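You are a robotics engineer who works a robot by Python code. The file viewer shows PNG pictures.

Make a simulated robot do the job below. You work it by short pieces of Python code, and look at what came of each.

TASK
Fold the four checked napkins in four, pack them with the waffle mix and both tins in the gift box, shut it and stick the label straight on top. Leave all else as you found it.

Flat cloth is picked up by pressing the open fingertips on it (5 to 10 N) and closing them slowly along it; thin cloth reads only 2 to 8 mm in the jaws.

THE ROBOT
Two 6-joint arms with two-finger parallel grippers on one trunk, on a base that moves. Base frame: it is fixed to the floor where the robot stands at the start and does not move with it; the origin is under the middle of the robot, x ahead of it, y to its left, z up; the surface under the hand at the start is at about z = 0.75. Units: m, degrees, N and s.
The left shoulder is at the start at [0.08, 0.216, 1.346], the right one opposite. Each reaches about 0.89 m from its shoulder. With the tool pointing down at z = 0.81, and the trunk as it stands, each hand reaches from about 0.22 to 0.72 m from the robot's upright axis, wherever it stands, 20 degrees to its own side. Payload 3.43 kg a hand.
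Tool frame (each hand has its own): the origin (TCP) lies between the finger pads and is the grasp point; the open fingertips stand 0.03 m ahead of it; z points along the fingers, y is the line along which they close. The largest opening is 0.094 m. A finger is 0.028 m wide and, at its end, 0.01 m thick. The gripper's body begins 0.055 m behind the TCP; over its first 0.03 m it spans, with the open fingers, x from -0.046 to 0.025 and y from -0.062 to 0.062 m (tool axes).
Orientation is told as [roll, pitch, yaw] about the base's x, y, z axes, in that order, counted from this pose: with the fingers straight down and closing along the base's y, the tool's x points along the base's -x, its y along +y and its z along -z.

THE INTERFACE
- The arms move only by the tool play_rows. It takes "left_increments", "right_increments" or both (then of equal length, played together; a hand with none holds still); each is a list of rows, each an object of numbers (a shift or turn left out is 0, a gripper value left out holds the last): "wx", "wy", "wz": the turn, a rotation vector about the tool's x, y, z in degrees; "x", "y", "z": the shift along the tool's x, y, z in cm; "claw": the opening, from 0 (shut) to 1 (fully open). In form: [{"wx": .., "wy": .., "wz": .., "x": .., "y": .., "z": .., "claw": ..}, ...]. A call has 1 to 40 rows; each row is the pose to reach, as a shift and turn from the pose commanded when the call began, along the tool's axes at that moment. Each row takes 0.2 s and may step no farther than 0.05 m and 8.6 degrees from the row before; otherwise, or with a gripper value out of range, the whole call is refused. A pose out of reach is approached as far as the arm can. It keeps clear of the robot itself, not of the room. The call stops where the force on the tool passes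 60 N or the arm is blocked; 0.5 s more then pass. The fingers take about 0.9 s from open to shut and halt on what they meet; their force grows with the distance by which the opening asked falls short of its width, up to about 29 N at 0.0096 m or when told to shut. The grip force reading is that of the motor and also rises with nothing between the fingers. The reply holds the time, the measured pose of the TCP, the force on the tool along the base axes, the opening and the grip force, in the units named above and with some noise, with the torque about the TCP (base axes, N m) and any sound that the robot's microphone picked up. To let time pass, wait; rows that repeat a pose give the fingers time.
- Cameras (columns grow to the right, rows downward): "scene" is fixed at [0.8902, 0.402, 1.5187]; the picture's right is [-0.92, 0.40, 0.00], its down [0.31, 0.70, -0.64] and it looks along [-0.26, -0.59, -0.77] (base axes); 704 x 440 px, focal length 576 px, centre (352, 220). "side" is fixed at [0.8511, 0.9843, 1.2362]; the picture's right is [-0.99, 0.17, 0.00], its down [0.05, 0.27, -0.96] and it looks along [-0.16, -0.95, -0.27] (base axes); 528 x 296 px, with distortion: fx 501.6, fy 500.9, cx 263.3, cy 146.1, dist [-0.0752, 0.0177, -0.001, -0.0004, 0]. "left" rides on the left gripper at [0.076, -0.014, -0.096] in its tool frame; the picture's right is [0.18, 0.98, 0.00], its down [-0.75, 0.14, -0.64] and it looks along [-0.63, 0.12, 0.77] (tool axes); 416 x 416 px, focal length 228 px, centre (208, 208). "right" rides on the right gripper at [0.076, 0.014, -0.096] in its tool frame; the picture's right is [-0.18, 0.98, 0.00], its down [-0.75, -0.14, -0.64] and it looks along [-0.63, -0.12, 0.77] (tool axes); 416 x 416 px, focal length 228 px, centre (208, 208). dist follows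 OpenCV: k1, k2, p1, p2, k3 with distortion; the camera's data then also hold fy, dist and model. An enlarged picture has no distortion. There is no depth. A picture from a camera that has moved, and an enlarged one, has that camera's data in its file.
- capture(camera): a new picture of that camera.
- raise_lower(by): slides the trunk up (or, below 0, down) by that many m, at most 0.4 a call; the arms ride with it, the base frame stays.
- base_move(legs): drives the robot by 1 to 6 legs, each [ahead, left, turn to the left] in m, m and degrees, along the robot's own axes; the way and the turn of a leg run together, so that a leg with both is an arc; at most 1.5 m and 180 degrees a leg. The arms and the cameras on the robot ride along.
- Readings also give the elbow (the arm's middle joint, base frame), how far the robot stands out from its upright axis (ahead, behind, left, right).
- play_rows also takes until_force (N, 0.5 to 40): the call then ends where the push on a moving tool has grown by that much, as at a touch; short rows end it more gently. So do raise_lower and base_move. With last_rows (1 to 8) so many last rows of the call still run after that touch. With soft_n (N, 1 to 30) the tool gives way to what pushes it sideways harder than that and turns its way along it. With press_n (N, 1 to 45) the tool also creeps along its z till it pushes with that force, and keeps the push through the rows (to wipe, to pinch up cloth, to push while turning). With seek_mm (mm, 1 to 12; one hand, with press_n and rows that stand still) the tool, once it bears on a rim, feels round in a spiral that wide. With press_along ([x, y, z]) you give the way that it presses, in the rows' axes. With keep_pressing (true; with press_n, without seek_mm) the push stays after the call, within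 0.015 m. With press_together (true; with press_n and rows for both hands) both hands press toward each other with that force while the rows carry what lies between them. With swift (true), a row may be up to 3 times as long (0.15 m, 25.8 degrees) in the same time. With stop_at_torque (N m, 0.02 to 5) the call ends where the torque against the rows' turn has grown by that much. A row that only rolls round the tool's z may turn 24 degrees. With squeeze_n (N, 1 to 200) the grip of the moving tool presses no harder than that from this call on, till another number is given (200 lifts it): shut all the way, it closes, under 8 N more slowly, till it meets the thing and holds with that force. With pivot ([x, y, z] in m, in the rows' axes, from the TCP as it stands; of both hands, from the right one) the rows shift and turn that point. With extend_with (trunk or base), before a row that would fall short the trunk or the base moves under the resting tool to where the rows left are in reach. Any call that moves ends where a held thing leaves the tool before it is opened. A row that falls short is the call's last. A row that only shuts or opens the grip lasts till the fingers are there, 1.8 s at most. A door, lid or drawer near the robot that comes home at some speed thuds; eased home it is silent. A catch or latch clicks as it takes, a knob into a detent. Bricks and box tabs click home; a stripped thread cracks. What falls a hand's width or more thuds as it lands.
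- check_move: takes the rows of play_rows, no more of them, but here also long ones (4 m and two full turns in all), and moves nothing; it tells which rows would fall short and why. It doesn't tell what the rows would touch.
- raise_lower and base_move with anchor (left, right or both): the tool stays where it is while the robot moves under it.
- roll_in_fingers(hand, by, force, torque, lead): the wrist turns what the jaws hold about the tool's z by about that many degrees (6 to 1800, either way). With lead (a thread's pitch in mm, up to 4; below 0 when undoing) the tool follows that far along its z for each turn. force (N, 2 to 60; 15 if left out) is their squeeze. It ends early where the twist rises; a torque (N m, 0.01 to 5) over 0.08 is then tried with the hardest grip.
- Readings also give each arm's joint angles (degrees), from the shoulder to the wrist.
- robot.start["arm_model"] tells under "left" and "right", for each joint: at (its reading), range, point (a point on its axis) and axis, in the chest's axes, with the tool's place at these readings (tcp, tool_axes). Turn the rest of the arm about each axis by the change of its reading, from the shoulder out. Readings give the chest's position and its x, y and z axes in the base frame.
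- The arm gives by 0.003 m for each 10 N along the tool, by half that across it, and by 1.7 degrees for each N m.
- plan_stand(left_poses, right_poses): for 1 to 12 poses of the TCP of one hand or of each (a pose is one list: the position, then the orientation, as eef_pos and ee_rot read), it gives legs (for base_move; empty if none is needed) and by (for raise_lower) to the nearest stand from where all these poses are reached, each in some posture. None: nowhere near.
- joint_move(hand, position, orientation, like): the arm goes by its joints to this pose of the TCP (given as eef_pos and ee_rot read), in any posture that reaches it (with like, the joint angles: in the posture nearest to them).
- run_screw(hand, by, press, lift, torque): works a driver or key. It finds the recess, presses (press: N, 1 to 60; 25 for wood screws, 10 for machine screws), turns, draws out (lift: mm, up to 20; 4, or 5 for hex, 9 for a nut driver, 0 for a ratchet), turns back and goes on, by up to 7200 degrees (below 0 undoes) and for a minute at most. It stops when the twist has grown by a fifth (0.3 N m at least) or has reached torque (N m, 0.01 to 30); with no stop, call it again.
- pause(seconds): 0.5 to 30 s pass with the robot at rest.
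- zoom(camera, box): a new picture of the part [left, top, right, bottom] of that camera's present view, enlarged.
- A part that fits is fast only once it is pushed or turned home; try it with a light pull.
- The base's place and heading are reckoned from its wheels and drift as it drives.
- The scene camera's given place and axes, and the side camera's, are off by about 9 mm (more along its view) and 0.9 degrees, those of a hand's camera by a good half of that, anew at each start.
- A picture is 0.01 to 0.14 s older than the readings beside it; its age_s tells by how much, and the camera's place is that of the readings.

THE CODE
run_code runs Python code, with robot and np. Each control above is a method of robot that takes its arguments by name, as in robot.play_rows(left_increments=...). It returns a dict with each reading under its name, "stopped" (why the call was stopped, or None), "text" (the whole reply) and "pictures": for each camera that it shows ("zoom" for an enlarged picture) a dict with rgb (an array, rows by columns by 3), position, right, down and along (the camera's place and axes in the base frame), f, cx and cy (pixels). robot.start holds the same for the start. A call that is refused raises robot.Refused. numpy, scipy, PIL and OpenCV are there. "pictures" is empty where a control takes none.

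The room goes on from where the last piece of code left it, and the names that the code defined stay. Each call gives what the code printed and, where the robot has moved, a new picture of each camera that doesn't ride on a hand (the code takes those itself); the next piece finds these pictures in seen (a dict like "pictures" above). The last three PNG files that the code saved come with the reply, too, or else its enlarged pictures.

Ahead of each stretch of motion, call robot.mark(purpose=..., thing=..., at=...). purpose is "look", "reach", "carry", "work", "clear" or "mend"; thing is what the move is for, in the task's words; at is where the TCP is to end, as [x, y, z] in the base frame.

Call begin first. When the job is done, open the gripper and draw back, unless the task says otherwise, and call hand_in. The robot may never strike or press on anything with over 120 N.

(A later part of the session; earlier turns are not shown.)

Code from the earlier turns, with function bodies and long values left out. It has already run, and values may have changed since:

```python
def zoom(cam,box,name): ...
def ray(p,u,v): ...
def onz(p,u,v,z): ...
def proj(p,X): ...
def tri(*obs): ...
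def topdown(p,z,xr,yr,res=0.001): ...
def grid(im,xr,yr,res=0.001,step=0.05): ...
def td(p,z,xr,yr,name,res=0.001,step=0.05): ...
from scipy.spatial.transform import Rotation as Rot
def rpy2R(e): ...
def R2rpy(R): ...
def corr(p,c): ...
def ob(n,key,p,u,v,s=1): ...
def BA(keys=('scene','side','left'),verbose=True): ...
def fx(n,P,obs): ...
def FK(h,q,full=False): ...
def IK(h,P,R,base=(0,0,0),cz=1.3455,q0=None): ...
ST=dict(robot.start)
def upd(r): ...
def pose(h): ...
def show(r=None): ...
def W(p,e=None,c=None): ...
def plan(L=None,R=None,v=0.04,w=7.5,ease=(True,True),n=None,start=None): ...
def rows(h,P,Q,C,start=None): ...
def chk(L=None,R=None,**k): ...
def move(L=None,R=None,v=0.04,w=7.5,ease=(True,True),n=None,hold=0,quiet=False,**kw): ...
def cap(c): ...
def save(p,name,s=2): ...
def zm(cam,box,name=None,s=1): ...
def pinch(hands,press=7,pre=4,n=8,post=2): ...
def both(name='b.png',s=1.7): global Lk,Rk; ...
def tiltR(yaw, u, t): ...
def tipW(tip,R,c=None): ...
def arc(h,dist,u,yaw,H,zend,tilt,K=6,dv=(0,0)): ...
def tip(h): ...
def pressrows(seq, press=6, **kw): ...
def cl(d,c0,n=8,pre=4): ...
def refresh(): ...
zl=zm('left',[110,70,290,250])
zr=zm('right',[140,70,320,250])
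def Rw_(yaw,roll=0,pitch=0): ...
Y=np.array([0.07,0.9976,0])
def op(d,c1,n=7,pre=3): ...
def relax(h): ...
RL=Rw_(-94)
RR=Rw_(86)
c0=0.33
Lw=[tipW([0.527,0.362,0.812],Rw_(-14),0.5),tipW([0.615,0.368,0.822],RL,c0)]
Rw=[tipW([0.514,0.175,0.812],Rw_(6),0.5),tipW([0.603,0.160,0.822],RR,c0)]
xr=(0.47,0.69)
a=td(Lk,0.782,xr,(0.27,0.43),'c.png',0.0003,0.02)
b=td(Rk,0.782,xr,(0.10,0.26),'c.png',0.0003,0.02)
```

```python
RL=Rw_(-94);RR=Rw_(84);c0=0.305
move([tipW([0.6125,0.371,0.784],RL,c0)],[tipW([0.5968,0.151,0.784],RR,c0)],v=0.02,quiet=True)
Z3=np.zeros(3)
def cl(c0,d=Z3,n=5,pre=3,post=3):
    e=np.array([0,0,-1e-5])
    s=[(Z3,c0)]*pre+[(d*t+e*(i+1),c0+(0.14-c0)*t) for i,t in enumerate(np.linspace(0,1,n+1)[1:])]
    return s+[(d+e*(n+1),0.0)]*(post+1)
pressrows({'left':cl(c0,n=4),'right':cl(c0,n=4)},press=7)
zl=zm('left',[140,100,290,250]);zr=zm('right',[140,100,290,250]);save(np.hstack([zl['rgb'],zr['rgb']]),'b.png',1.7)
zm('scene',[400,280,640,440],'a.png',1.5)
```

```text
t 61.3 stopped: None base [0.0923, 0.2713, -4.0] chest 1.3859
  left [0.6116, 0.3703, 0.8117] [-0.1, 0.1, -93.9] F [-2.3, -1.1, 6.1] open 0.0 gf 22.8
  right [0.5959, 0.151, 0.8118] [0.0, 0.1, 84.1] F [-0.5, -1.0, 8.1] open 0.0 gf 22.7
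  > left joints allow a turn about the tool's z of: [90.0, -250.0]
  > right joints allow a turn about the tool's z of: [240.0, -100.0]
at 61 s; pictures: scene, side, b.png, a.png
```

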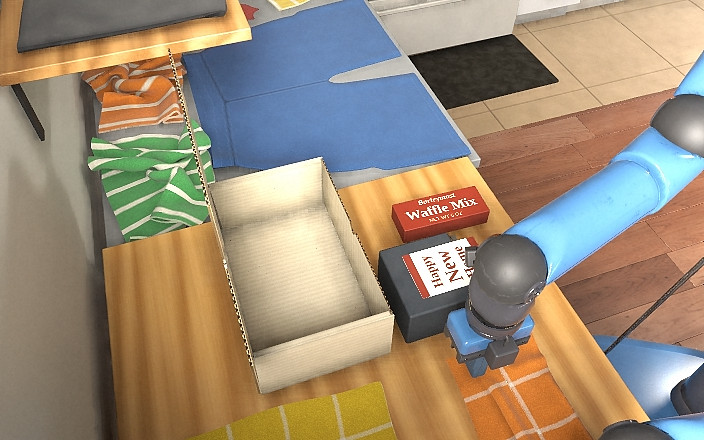

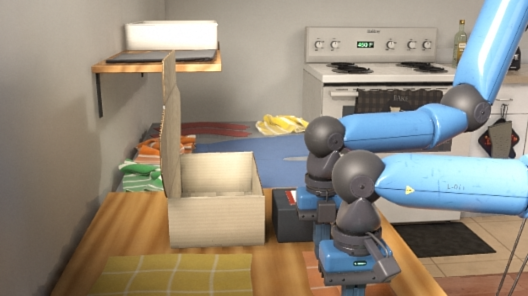

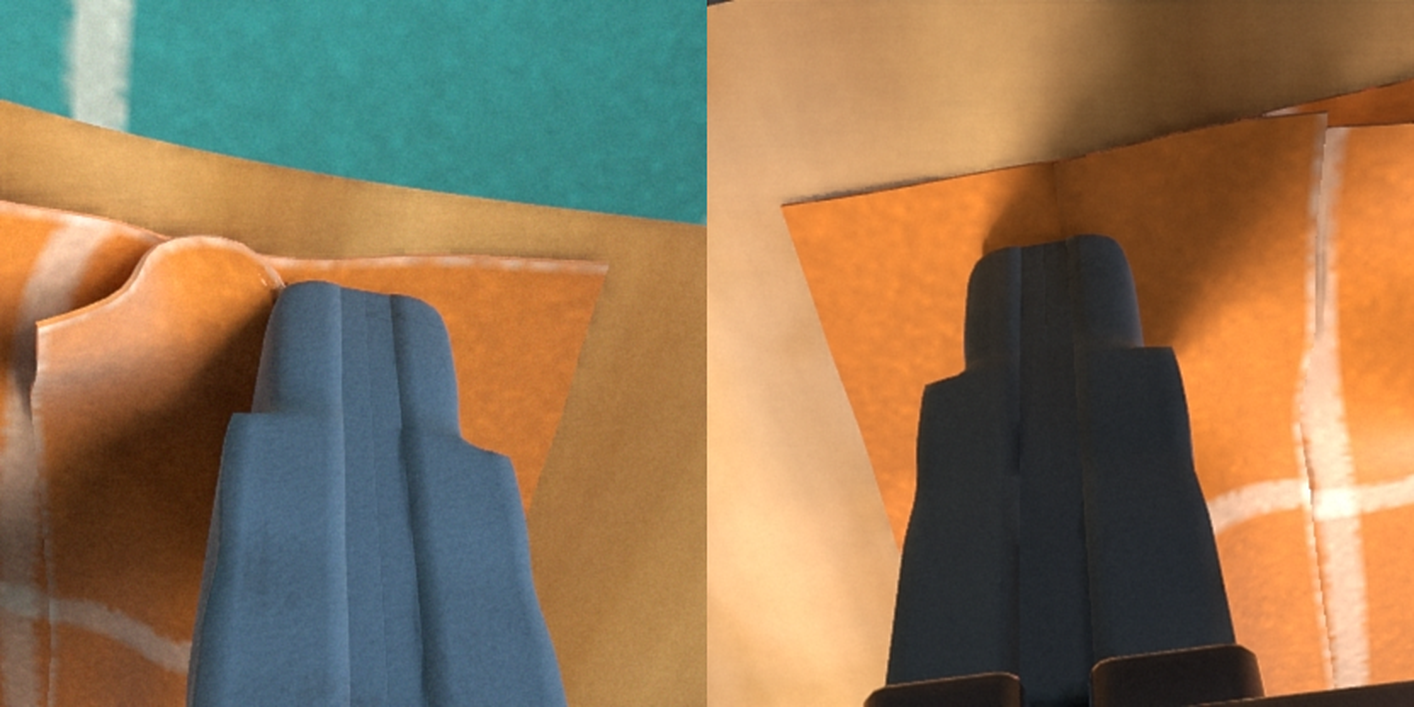

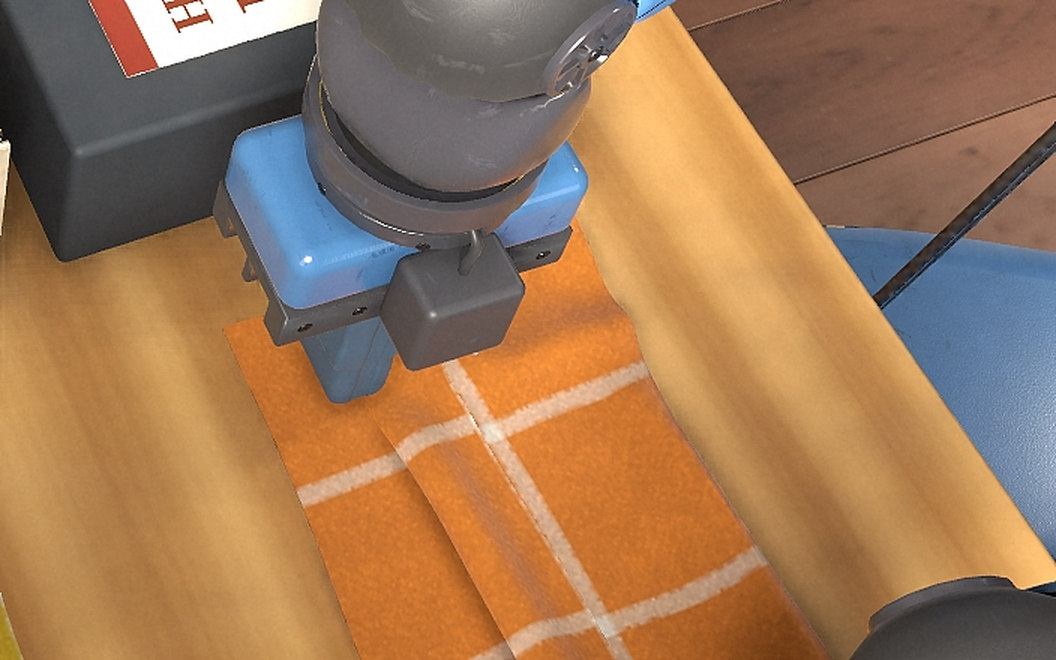

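```python
show()
both()
xr=(0.47,0.69)
a=td(Lk,0.782,xr,(0.27,0.43),'c.png',0.0003,0.02);b=td(Rk,0.782,xr,(0.10,0.26),'c.png',0.0003,0.02)
save(np.hstack([a,b]),'c.png',1)
```

```text
t 61.3 stopped: None base [0.0923, 0.2713, -4.0] chest 1.3859
  left [0.6116, 0.3703, 0.8117] [-0.1, 0.1, -93.9] F [-2.3, -1.1, 6.1] open 0.0 gf 22.8
  right [0.5959, 0.151, 0.8118] [0.0, 0.1, 84.1] F [-0.5, -1.0, 8.1] open 0.0 gf 22.7
  > left joints allow a turn about the tool's z of: [90.0, -250.0]
  > right joints allow a turn about the tool's z of: [240.0, -100.0]
at 61 s; pictures: b.png, c.png
```

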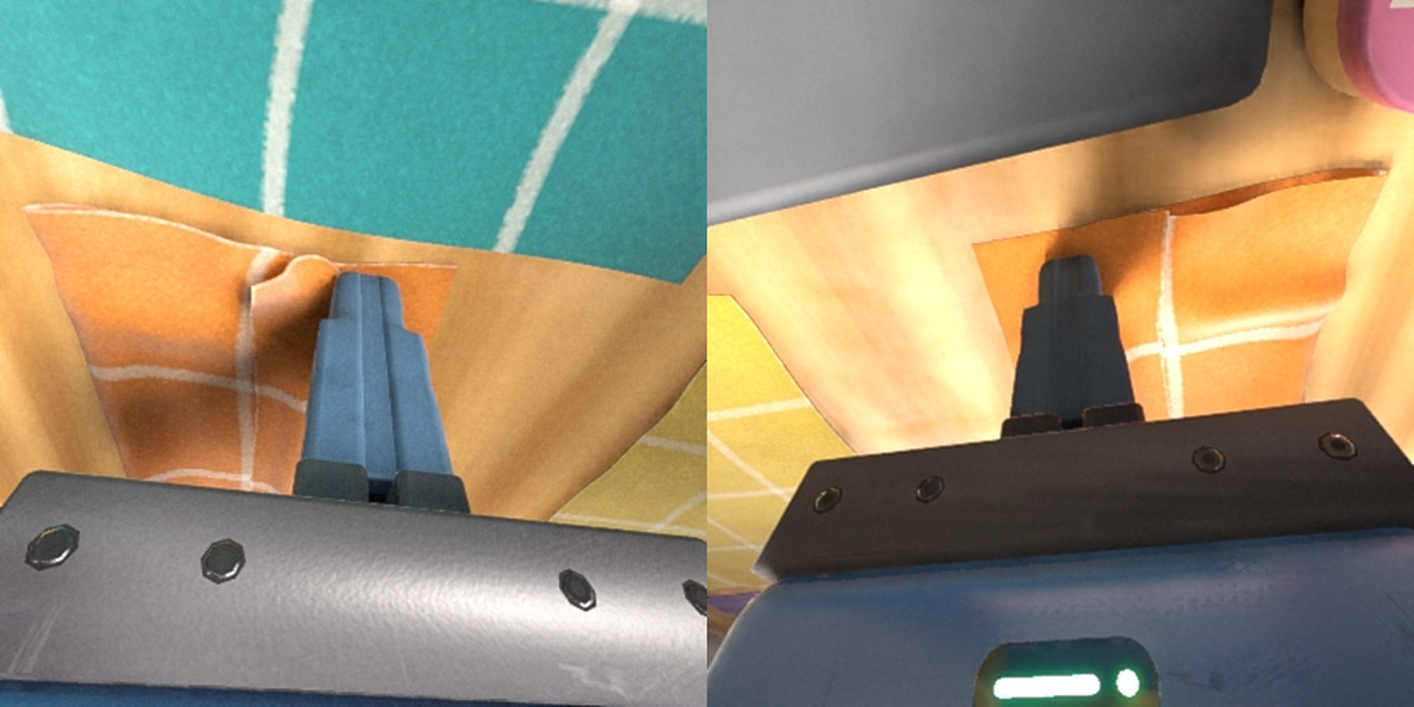

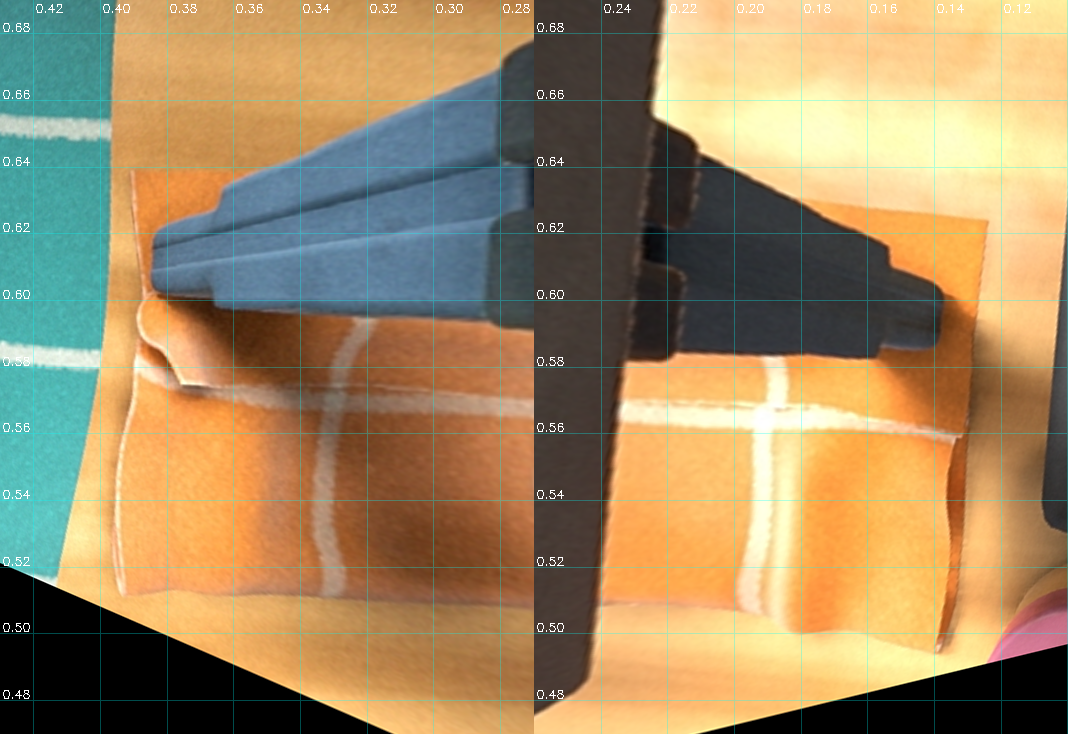

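```python
relax('left');relax('right')
RL=Rw_(-92);RR=Rw_(84.5);c0=0.39
robot.mark(purpose='mend',thing='orange checked napkin',at=[0.5415,0.372,0.812])
move([tipW([0.609,0.370,0.802],RL,0.0),tipW([0.575,0.371,0.812],RL,c0),tipW([0.543,0.372,0.802],RL,c0),tipW([0.5415,0.372,0.785],RL,c0)],
     [tipW([0.594,0.151,0.802],RR,0.0),tipW([0.562,0.155,0.812],RR,c0),tipW([0.531,0.158,0.802],RR,c0),tipW([0.5295,0.158,0.785],RR,c0)],v=0.015)
pressrows({'left':cl(c0,n=5,pre=4),'right':cl(c0,n=5,pre=4)},press=9)
zl=zm('left',[140,100,290,250]);zr=zm('right',[140,100,290,250]);save(np.hstack([zl['rgb'],zr['rgb']]),'b.png',1.7)
zm('scene',[400,280,640,440],'a.png',1.5)
```

```text
t 63.6 stopped: None base [0.0923, 0.2713, -4.0] chest 1.3858
  left [0.5421, 0.3727, 0.813] [0.4, 0.0, -92.1] F [-2.5, -0.2, -1.1] open 0.0365 gf 0.1
  right [0.5299, 0.1582, 0.8139] [0.0, 0.1, 84.5] F [-0.4, 0.9, 1.1] open 0.0367 gf 0.0
  > left joints allow a turn about the tool's z of: [90.0, -240.0]
  > right joints allow a turn about the tool's z of: [240.0, -100.0]
t 71.5 stopped: None base [0.0923, 0.2713, -4.0] chest 1.3859
  left [0.542, 0.3721, 0.8117] [0.4, -0.1, -92.0] F [-2.2, -0.1, 8.2] open 0.0046 gf 3.7
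  right [0.5295, 0.1587, 0.8115] [-0.2, 0.1, 84.4] F [-1.5, 0.0, 8.8] open 0.0019 gf 29.6
  > left joints allow a turn about the tool's z of: [90.0, -240.0]
  > right joints allow a turn about the tool's z of: [240.0, -100.0]
at 72 s; pictures: scene, side, b.png, a.png
```

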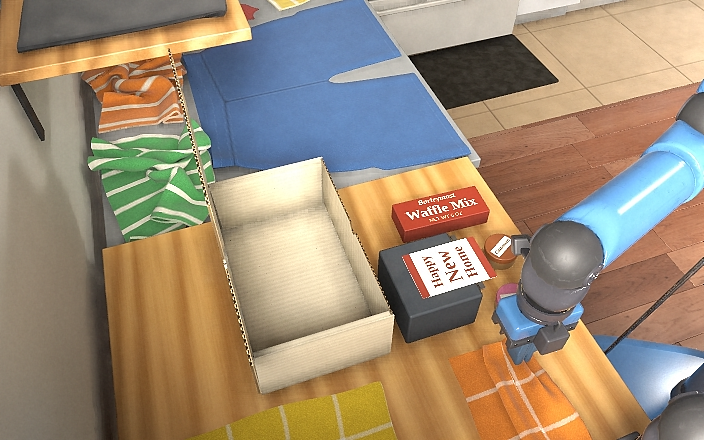

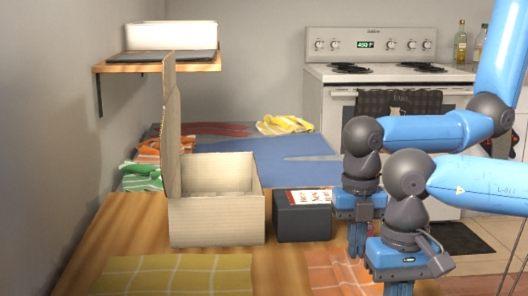

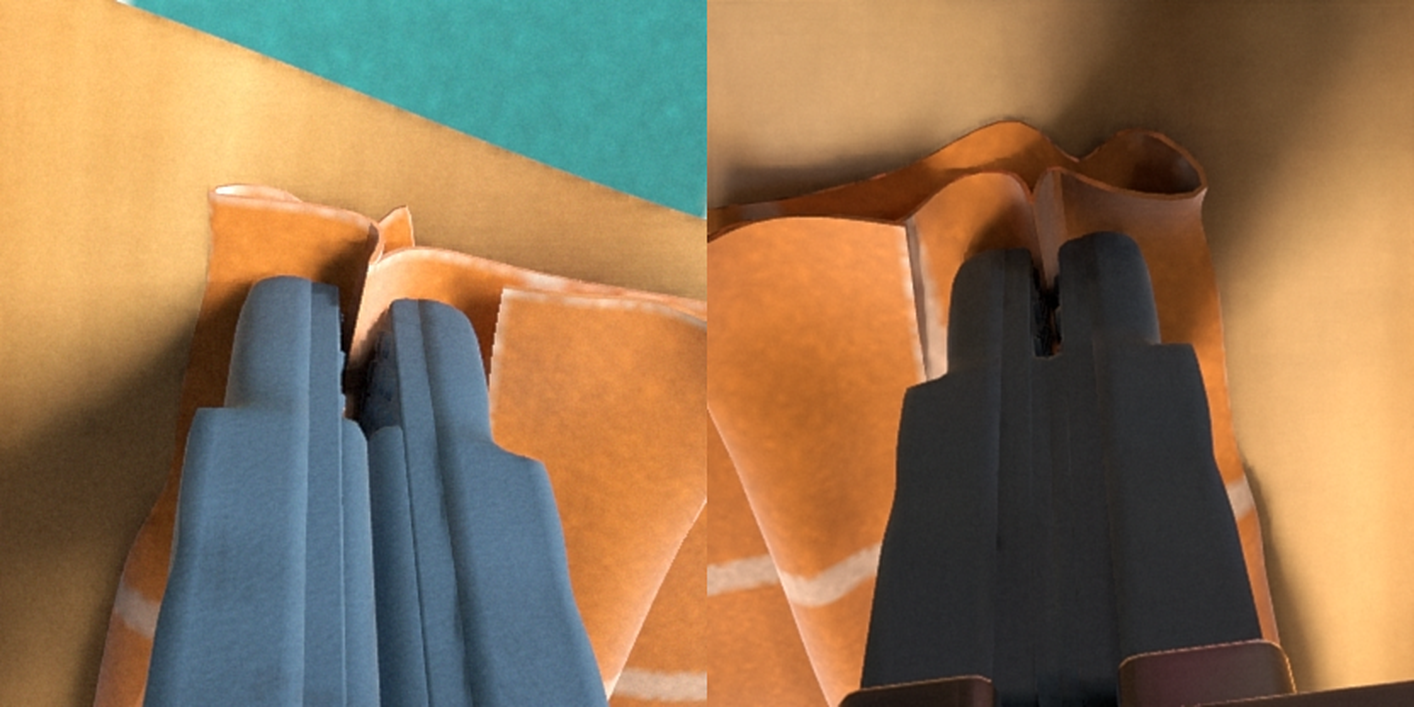

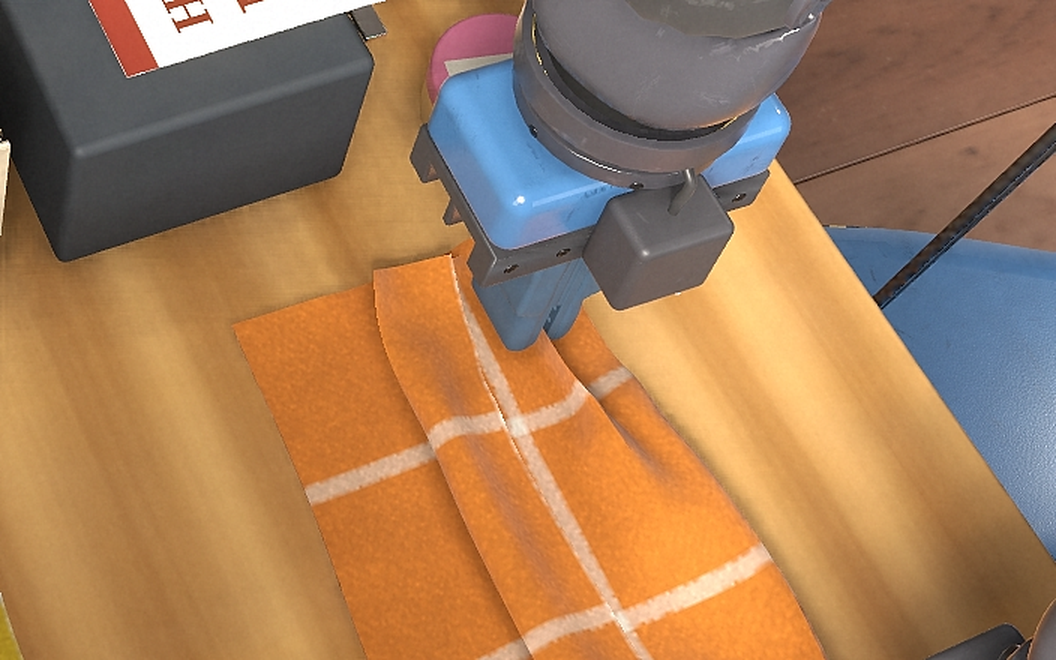

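```python
r=upd(robot.play_rows(left_increments=[dict(claw=0)]*3,squeeze_n=25));show(r)
relax('left');relax('right')
u=np.array([0.9976,-0.07])
Lw=[tipW([0.552,0.371,0.82],tiltR(-93,u,0)),tipW([0.615,0.366,0.885],tiltR(-94,u,0)),tipW([0.645,0.364,0.905],tiltR(-94,u,0))]
Rw=[tipW([0.539,0.158,0.82],tiltR(85,u,0)),tipW([0.601,0.153,0.885],tiltR(86,u,0)),tipW([0.631,0.151,0.905],tiltR(86,u,0))]
chk(Lw,Rw,v=0.025)
if ST['left_gripper_force']>15:
    robot.mark(purpose='mend',thing='orange checked napkin',at=list(Lw[-1][0]))
    move(Lw,Rw,v=0.025)
    both();zm('scene',[380,280,620,440],'a.png',1.5);zm('side',[240,180,400,296],'c.png',2.5)
```

```text
t 72.2 stopped: None base [0.0923, 0.2713, -4.1] chest 1.3859
  left [0.5418, 0.372, 0.8117] [0.7, -0.1, -92.0] F [-1.4, -0.7, 7.1] open 0.0019 gf 25.3
  right [0.5296, 0.1586, 0.8115] [-0.2, 0.1, 84.4] F [-1.9, 0.2, 9.1] open 0.0019 gf 28.7
  > left joints allow a turn about the tool's z of: [90.0, -240.0]
9 rows: every row is in reach
t 74.5 stopped: None base [0.0923, 0.2713, -4.0] chest 1.3859
  left [0.6463, 0.3648, 0.9317] [-0.6, 0.3, -93.8] F [-2.9, -1.9, -0.9] open 0.0019 gf 24.7
  right [0.6314, 0.1497, 0.9335] [0.3, -0.3, 85.8] F [0.0, -1.0, -0.2] open 0.0019 gf 29.1
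  > left joints allow a turn about the tool's z of: [90.0, -250.0]
  > right joints allow a turn about the tool's z of: [240.0, -90.0]
at 75 s; pictures: scene, side, b.png, a.png, c.png
```

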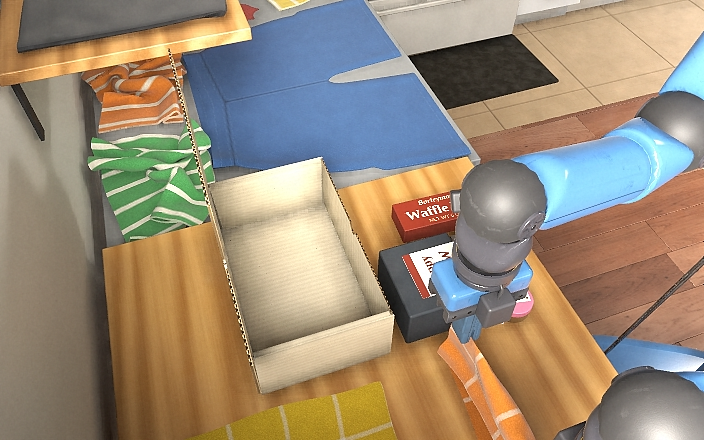

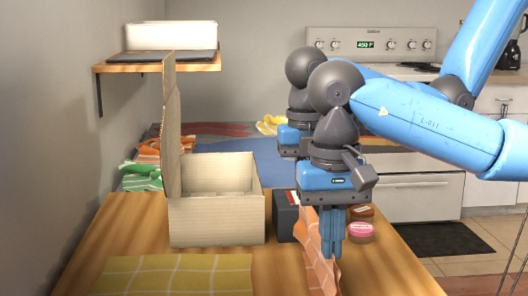

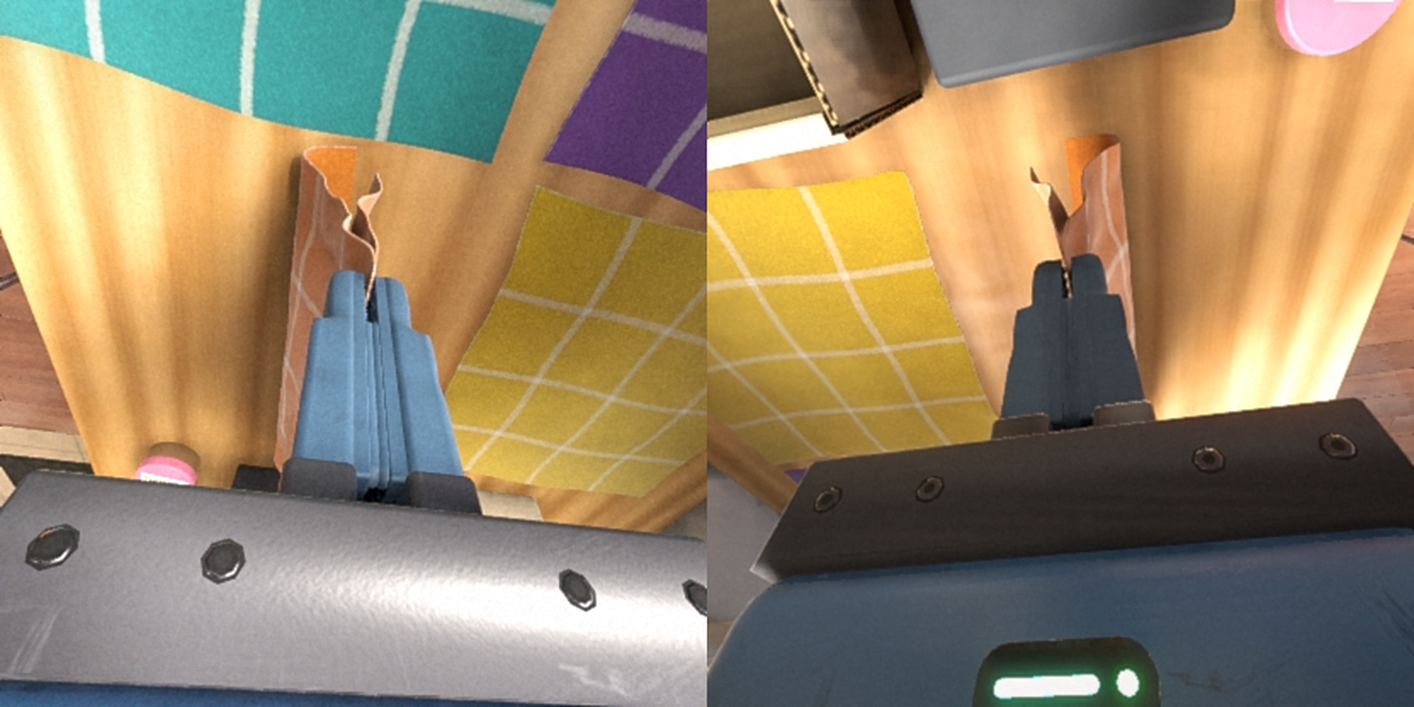

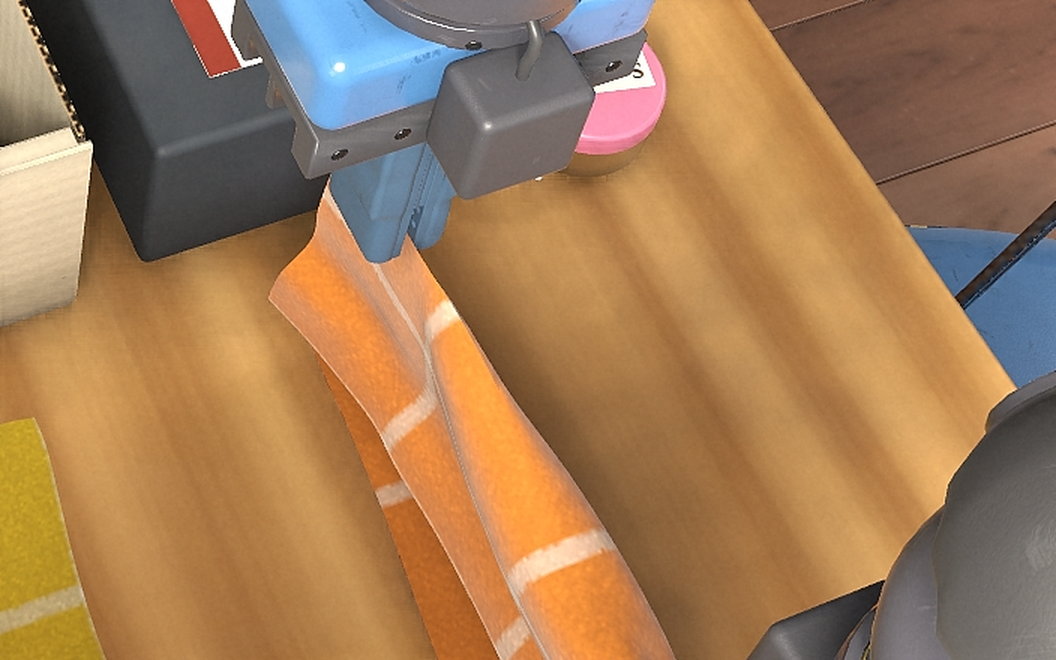

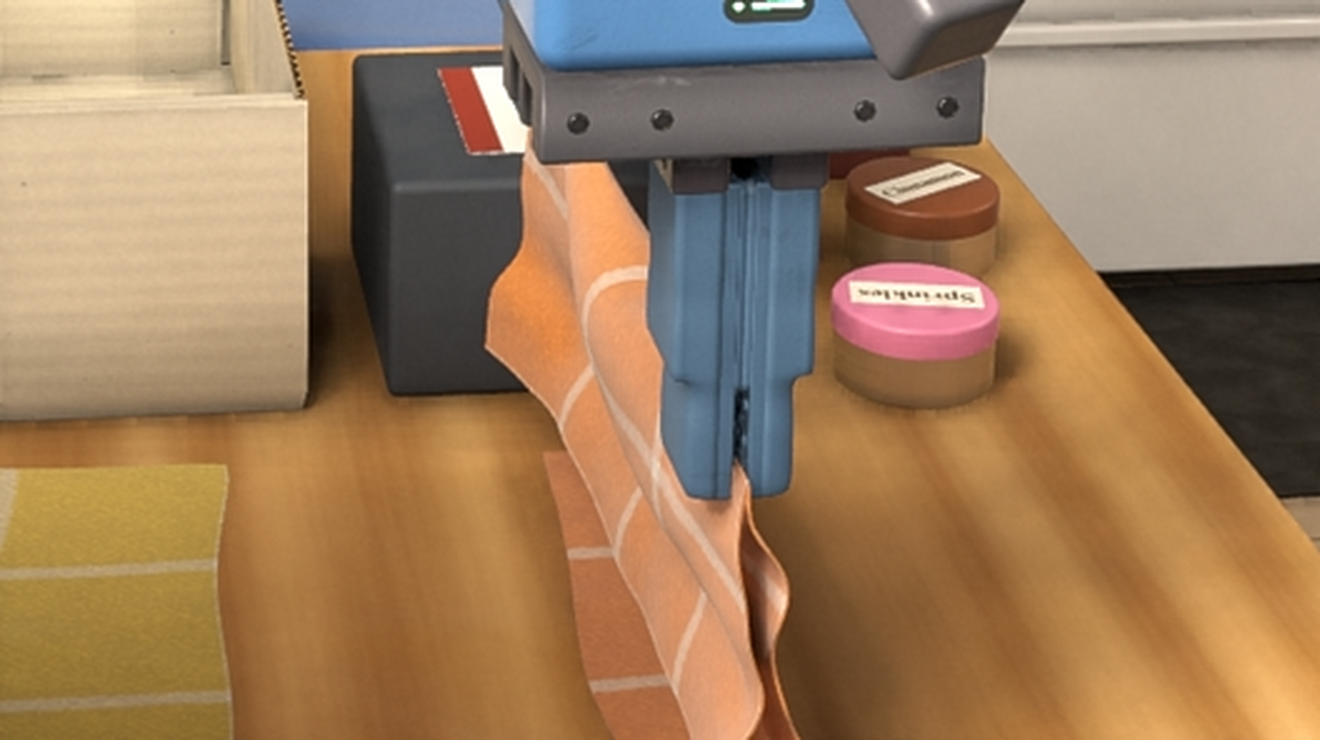

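```python
eL=onz(Lk,357/1.7,148/1.7,0.781);eR=onz(Rk,(1066-707)/1.7,139/1.7,0.781);print(eL,eR)
U=np.array([0.9976,-0.07,0]);tl=tip('left');tr=tip('right')
def at(t0,e,d,z):  # point on the hand's line, d behind the landed edge e
    s=(e-t0)@U-d;p=t0+U*s;p[2]=z;return p
RL=Rw_(-94);RR=Rw_(86)
prof=[(0.045,0.858),(0.078,0.815),(0.100,0.792)]
Lw=[tipW(at(tl,eL,d,z),RL) for d,z in prof];Rw=[tipW(at(tr,eR,d,z),RR) for d,z in prof]
print(Lw[-1][0],Rw[-1][0])
robot.mark(purpose='mend',thing='orange checked napkin',at=list(Lw[-1][0]))
move(Lw,Rw,v=0.018)
both();zm('scene',[400,280,640,440],'a.png',1.5)
xr=(0.47,0.69)
a=td(Lk,0.783,xr,(0.27,0.43),'c.png',0.0003,0.02);b=td(Rk,0.783,xr,(0.10,0.26),'c.png',0.0003,0.02)
save(np.hstack([a,b]),'c.png',1)
```

```text
[0.64   0.3907 0.781 ] [0.6252 0.1254 0.781 ]
[0.5384 0.3725 0.822 ] [0.5272 0.1572 0.822 ]
t 77.0 stopped: None base [0.0923, 0.2713, -4.0] chest 1.3859
  left [0.5389, 0.372, 0.8216] [-0.2, -0.3, -94.2] F [-1.6, -0.6, -0.7] open 0.0019 gf 25.9
  right [0.5274, 0.1566, 0.8215] [-0.3, -0.1, 86.3] F [-0.2, 0.9, 0.4] open 0.0019 gf 29.3
  > left joints allow a turn about the tool's z of: [90.0, -240.0]
  > right joints allow a turn about the tool's z of: [240.0, -100.0]
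at 77 s; pictures: scene, side, b.png, a.png, c.png
```

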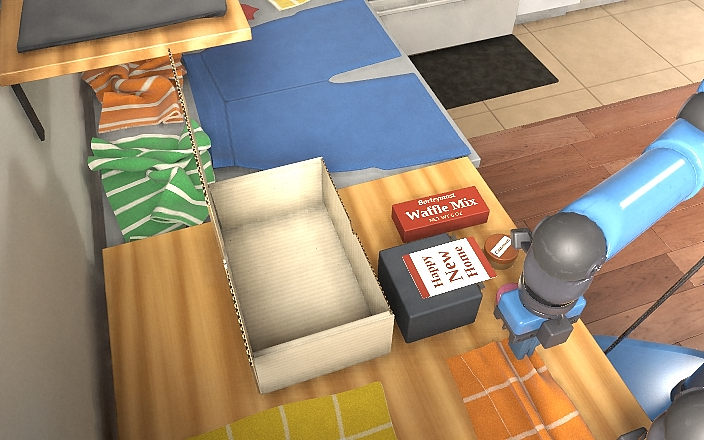

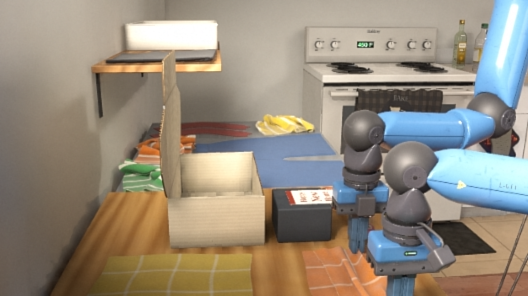

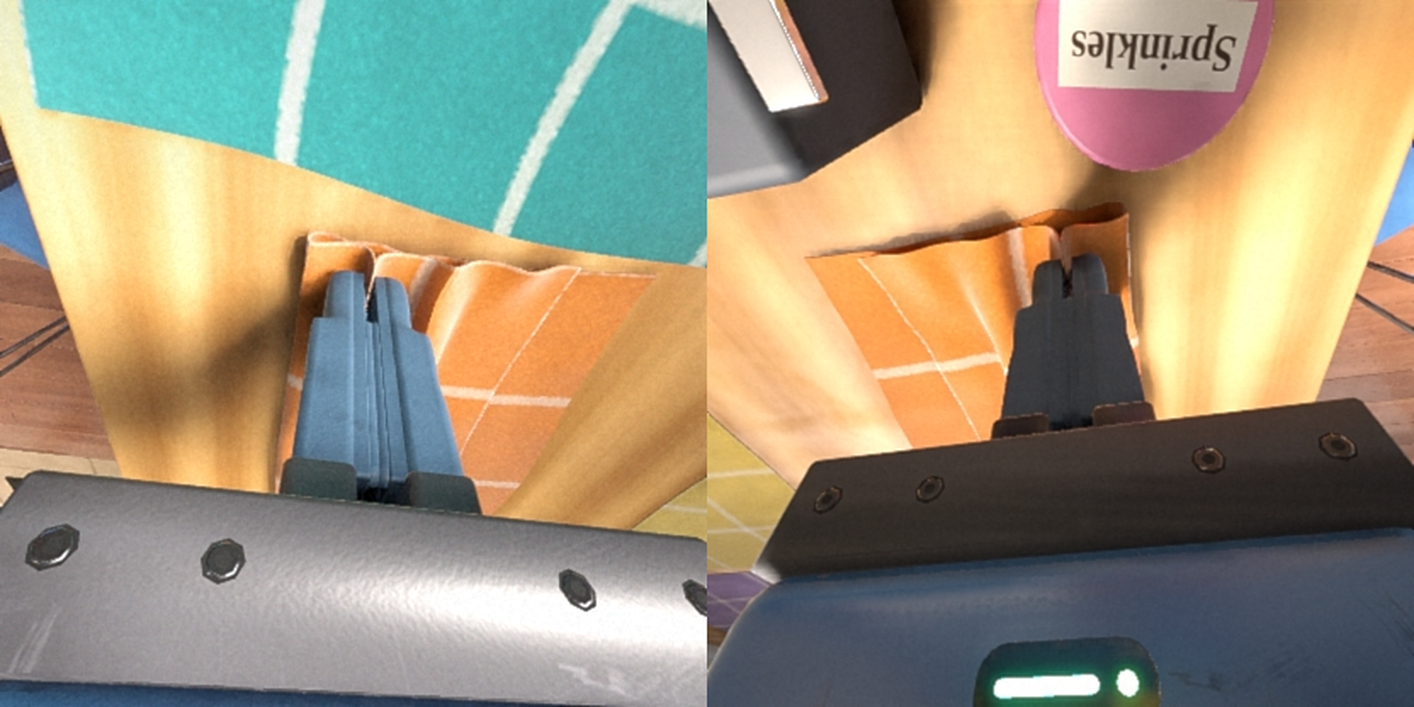

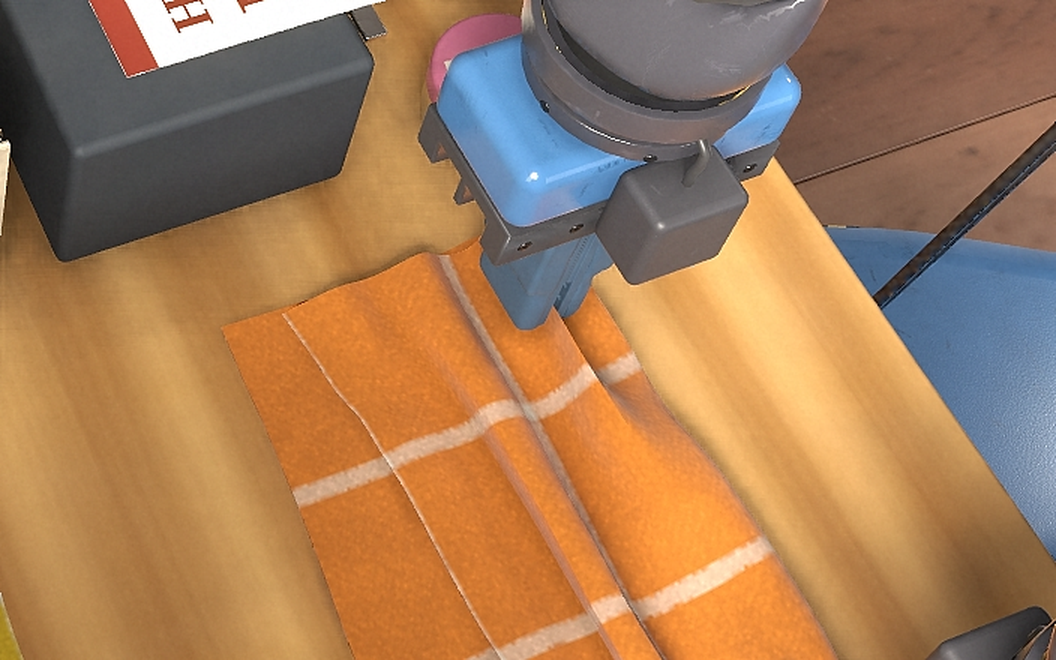

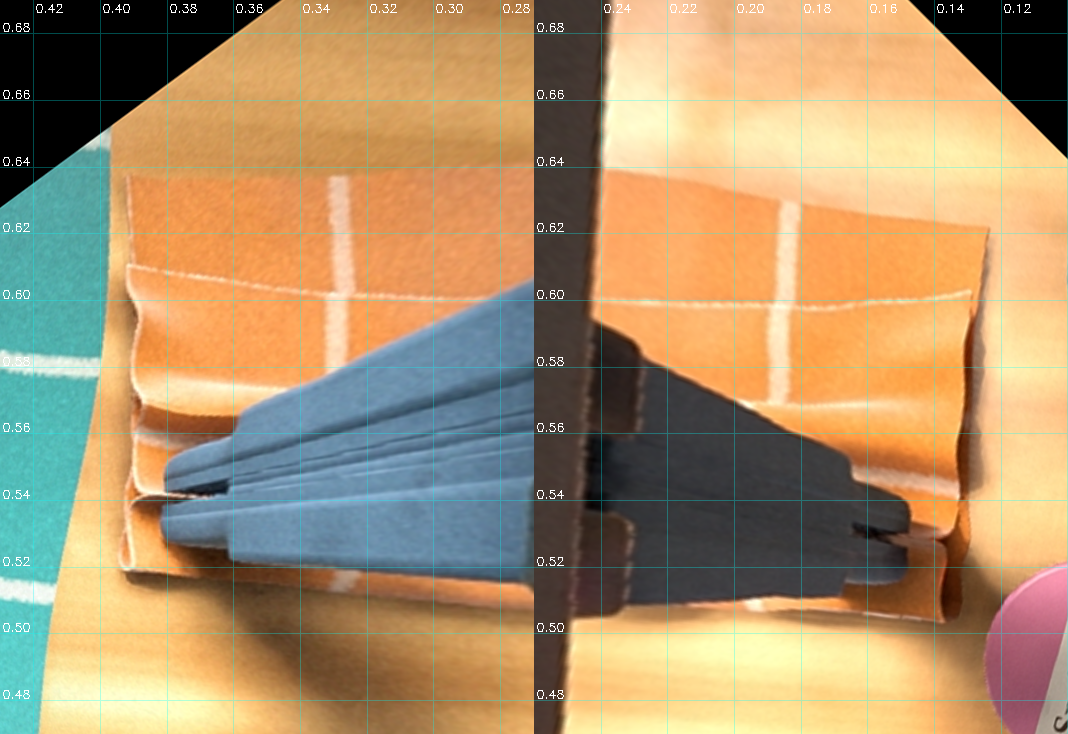

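```python
move([tipW([0.539,0.372,0.785],RL)],[tipW([0.5275,0.1567,0.785],RR)],n=2,quiet=True)
def opn(d,c1,n=8,pre=3): return [(Z3,0.0)]*pre+[(d*t,0.02+(c1-0.02)*t) for t in np.linspace(0.13,1,n)]
s=opn(U*0.034,0.74,n=9)
pressrows({'left':s,'right':s},press=6)
both();zm('scene',[400,280,640,440],'a.png',1.5)
a=td(Lk,0.783,xr,(0.27,0.43),'c.png',0.0003,0.02);b=td(Rk,0.783,xr,(0.10,0.26),'c.png',0.0003,0.02)
save(np.hstack([a,b]),'c.png',1)
```

```text
t 80.7 stopped: None base [0.0923, 0.2713, -4.0] chest 1.3859
  left [0.572, 0.3695, 0.8118] [0.5, 0.2, -94.3] F [-4.8, -0.6, 5.3] open 0.0686 gf 0.1
  right [0.5609, 0.1546, 0.8115] [-0.1, 0.3, 85.9] F [-1.1, 0.3, 4.9] open 0.0689 gf 0.2
  > left joints allow a turn about the tool's z of: [90.0, -250.0]
  > right joints allow a turn about the tool's z of: [240.0, -100.0]
at 81 s; pictures: scene, side, b.png, a.png, c.png
```

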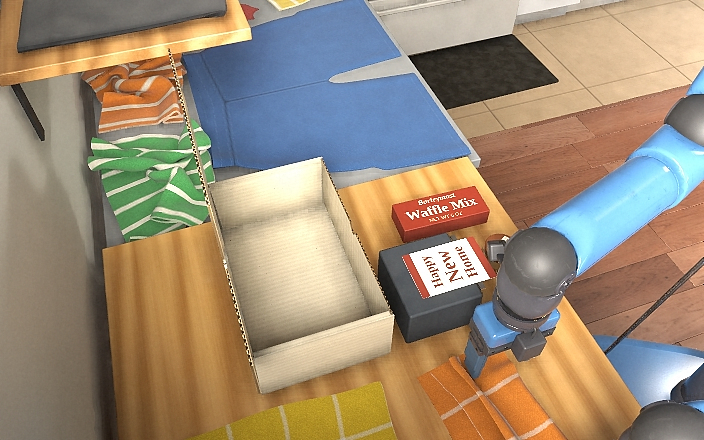

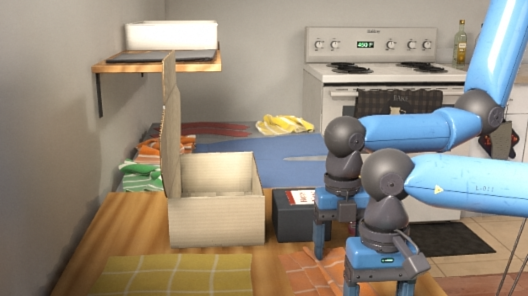

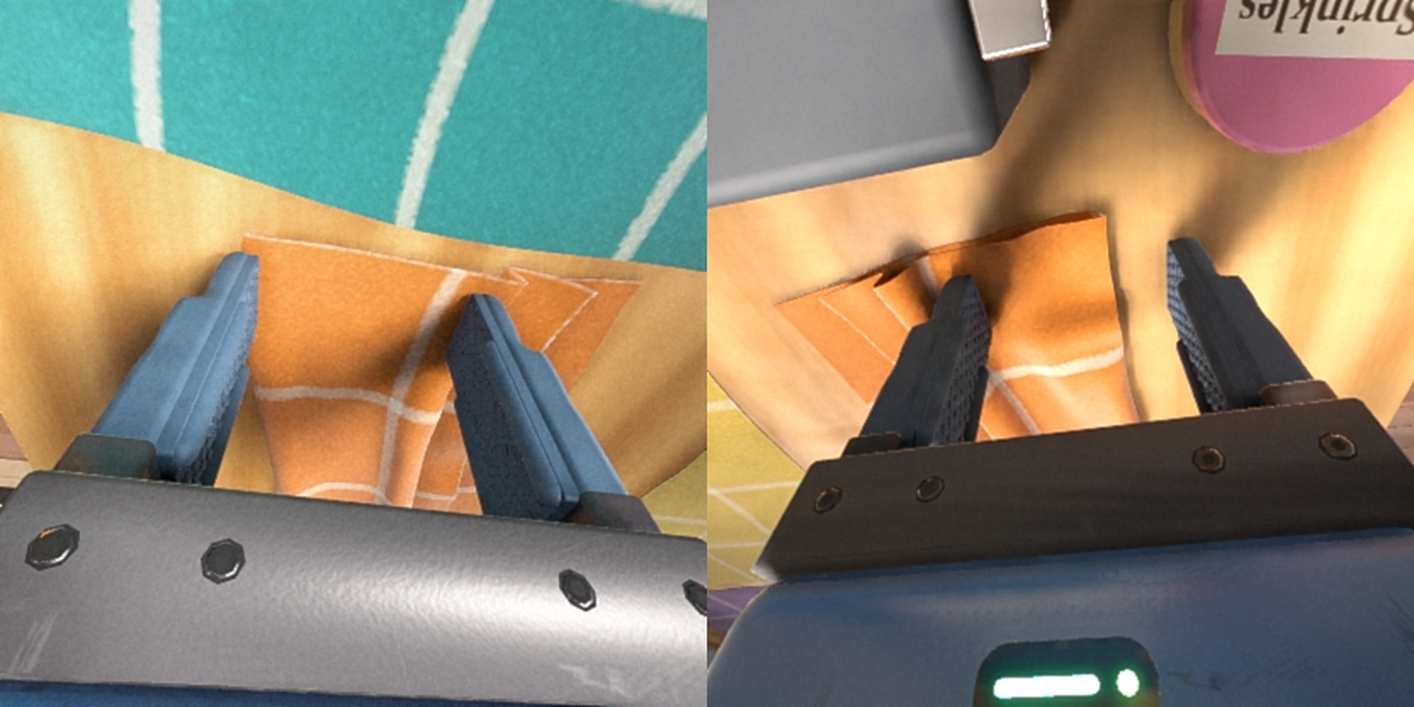

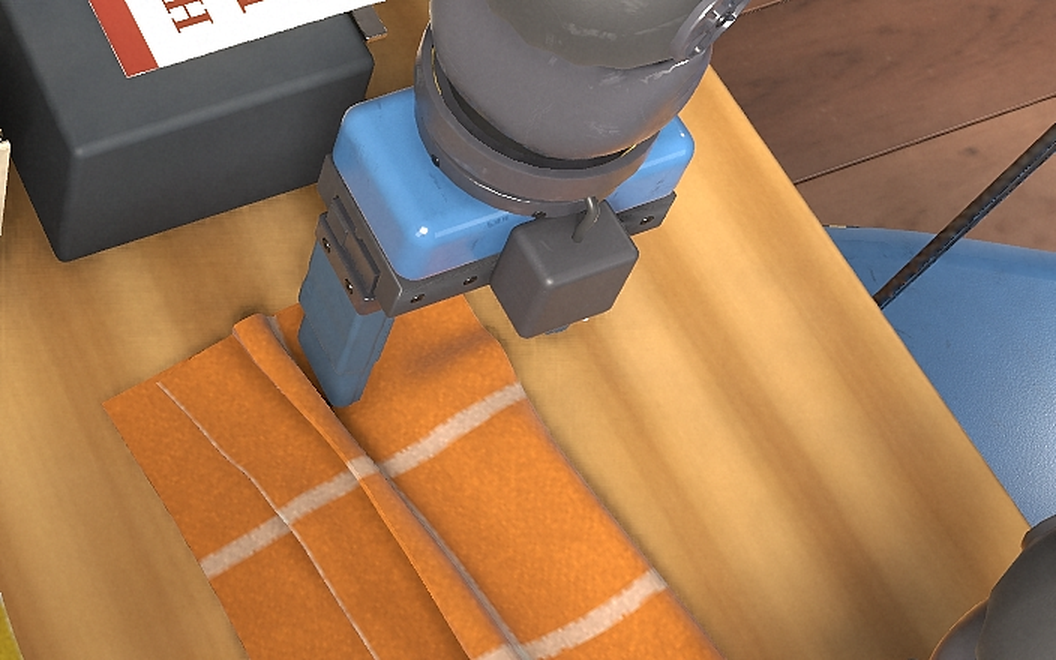

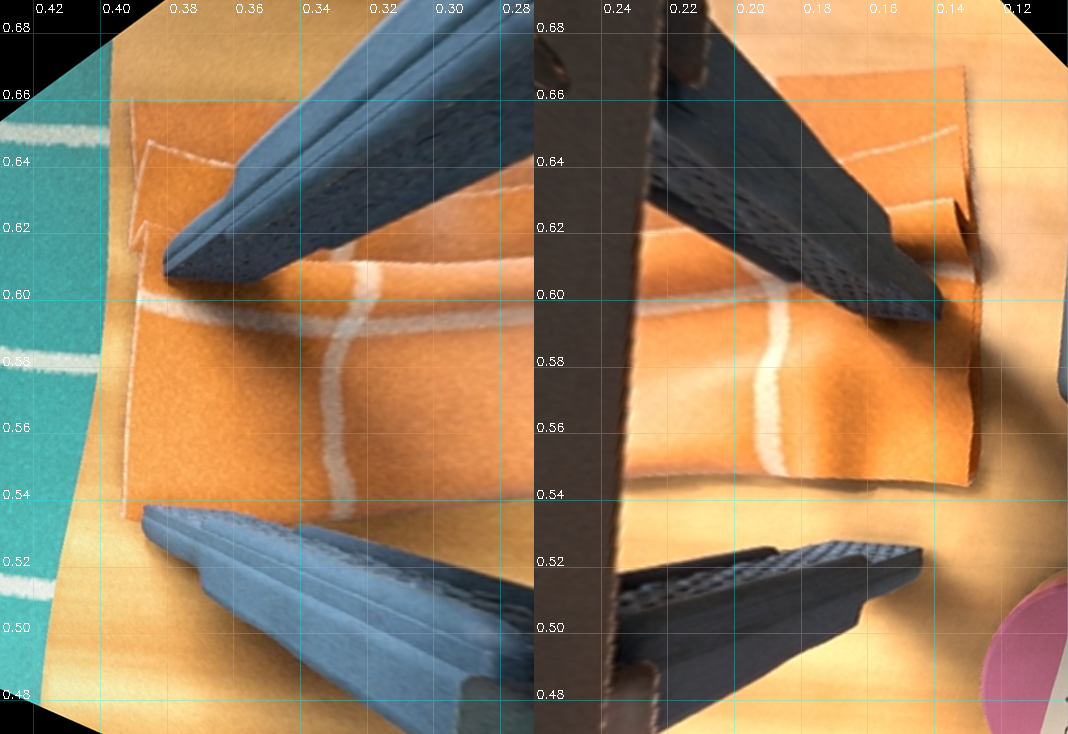

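```python
relax('left'); relax('right')
Lw=[tipW([0.568,0.371,0.815],Rw_(-90),0.74),tipW([0.48,0.43,0.85],Rw_(-45),0.65),tipW([0.415,0.47,0.85],Rw_(-4),0.55)]
Rw=[tipW([0.562,0.157,0.815],Rw_(82),0.74),tipW([0.585,0.21,0.85],Rw_(42),0.8),tipW([0.603,0.261,0.85],Rw_(0),0.86)]
chk(Lw,Rw)
robot.mark(purpose='reach',thing='orange checked napkin',at=[0.603,0.261,0.812])
move(Lw,Rw)
both()
td(Rk,0.783,(0.50,0.72),(0.10,0.42),'c.png',0.0003,0.02)
```

```text
14 rows: every row is in reach
t 84.1 stopped: None base [0.0923, 0.2713, -4.0] chest 1.3859
  left [0.4157, 0.4704, 0.8793] [-0.3, 0.4, -3.8] F [-0.3, -1.3, -1.6] open 0.0511 gf 0.1
  right [0.6042, 0.2607, 0.879] [0.3, 0.2, 0.2] F [-0.6, -0.1, 0.2] open 0.0811 gf 0.1
  > left joints allow a turn about the tool's z of: [170.0, -170.0]
  > right joints allow a turn about the tool's z of: [140.0, -190.0]
at 84 s; pictures: scene, side, b.png, c.png
```

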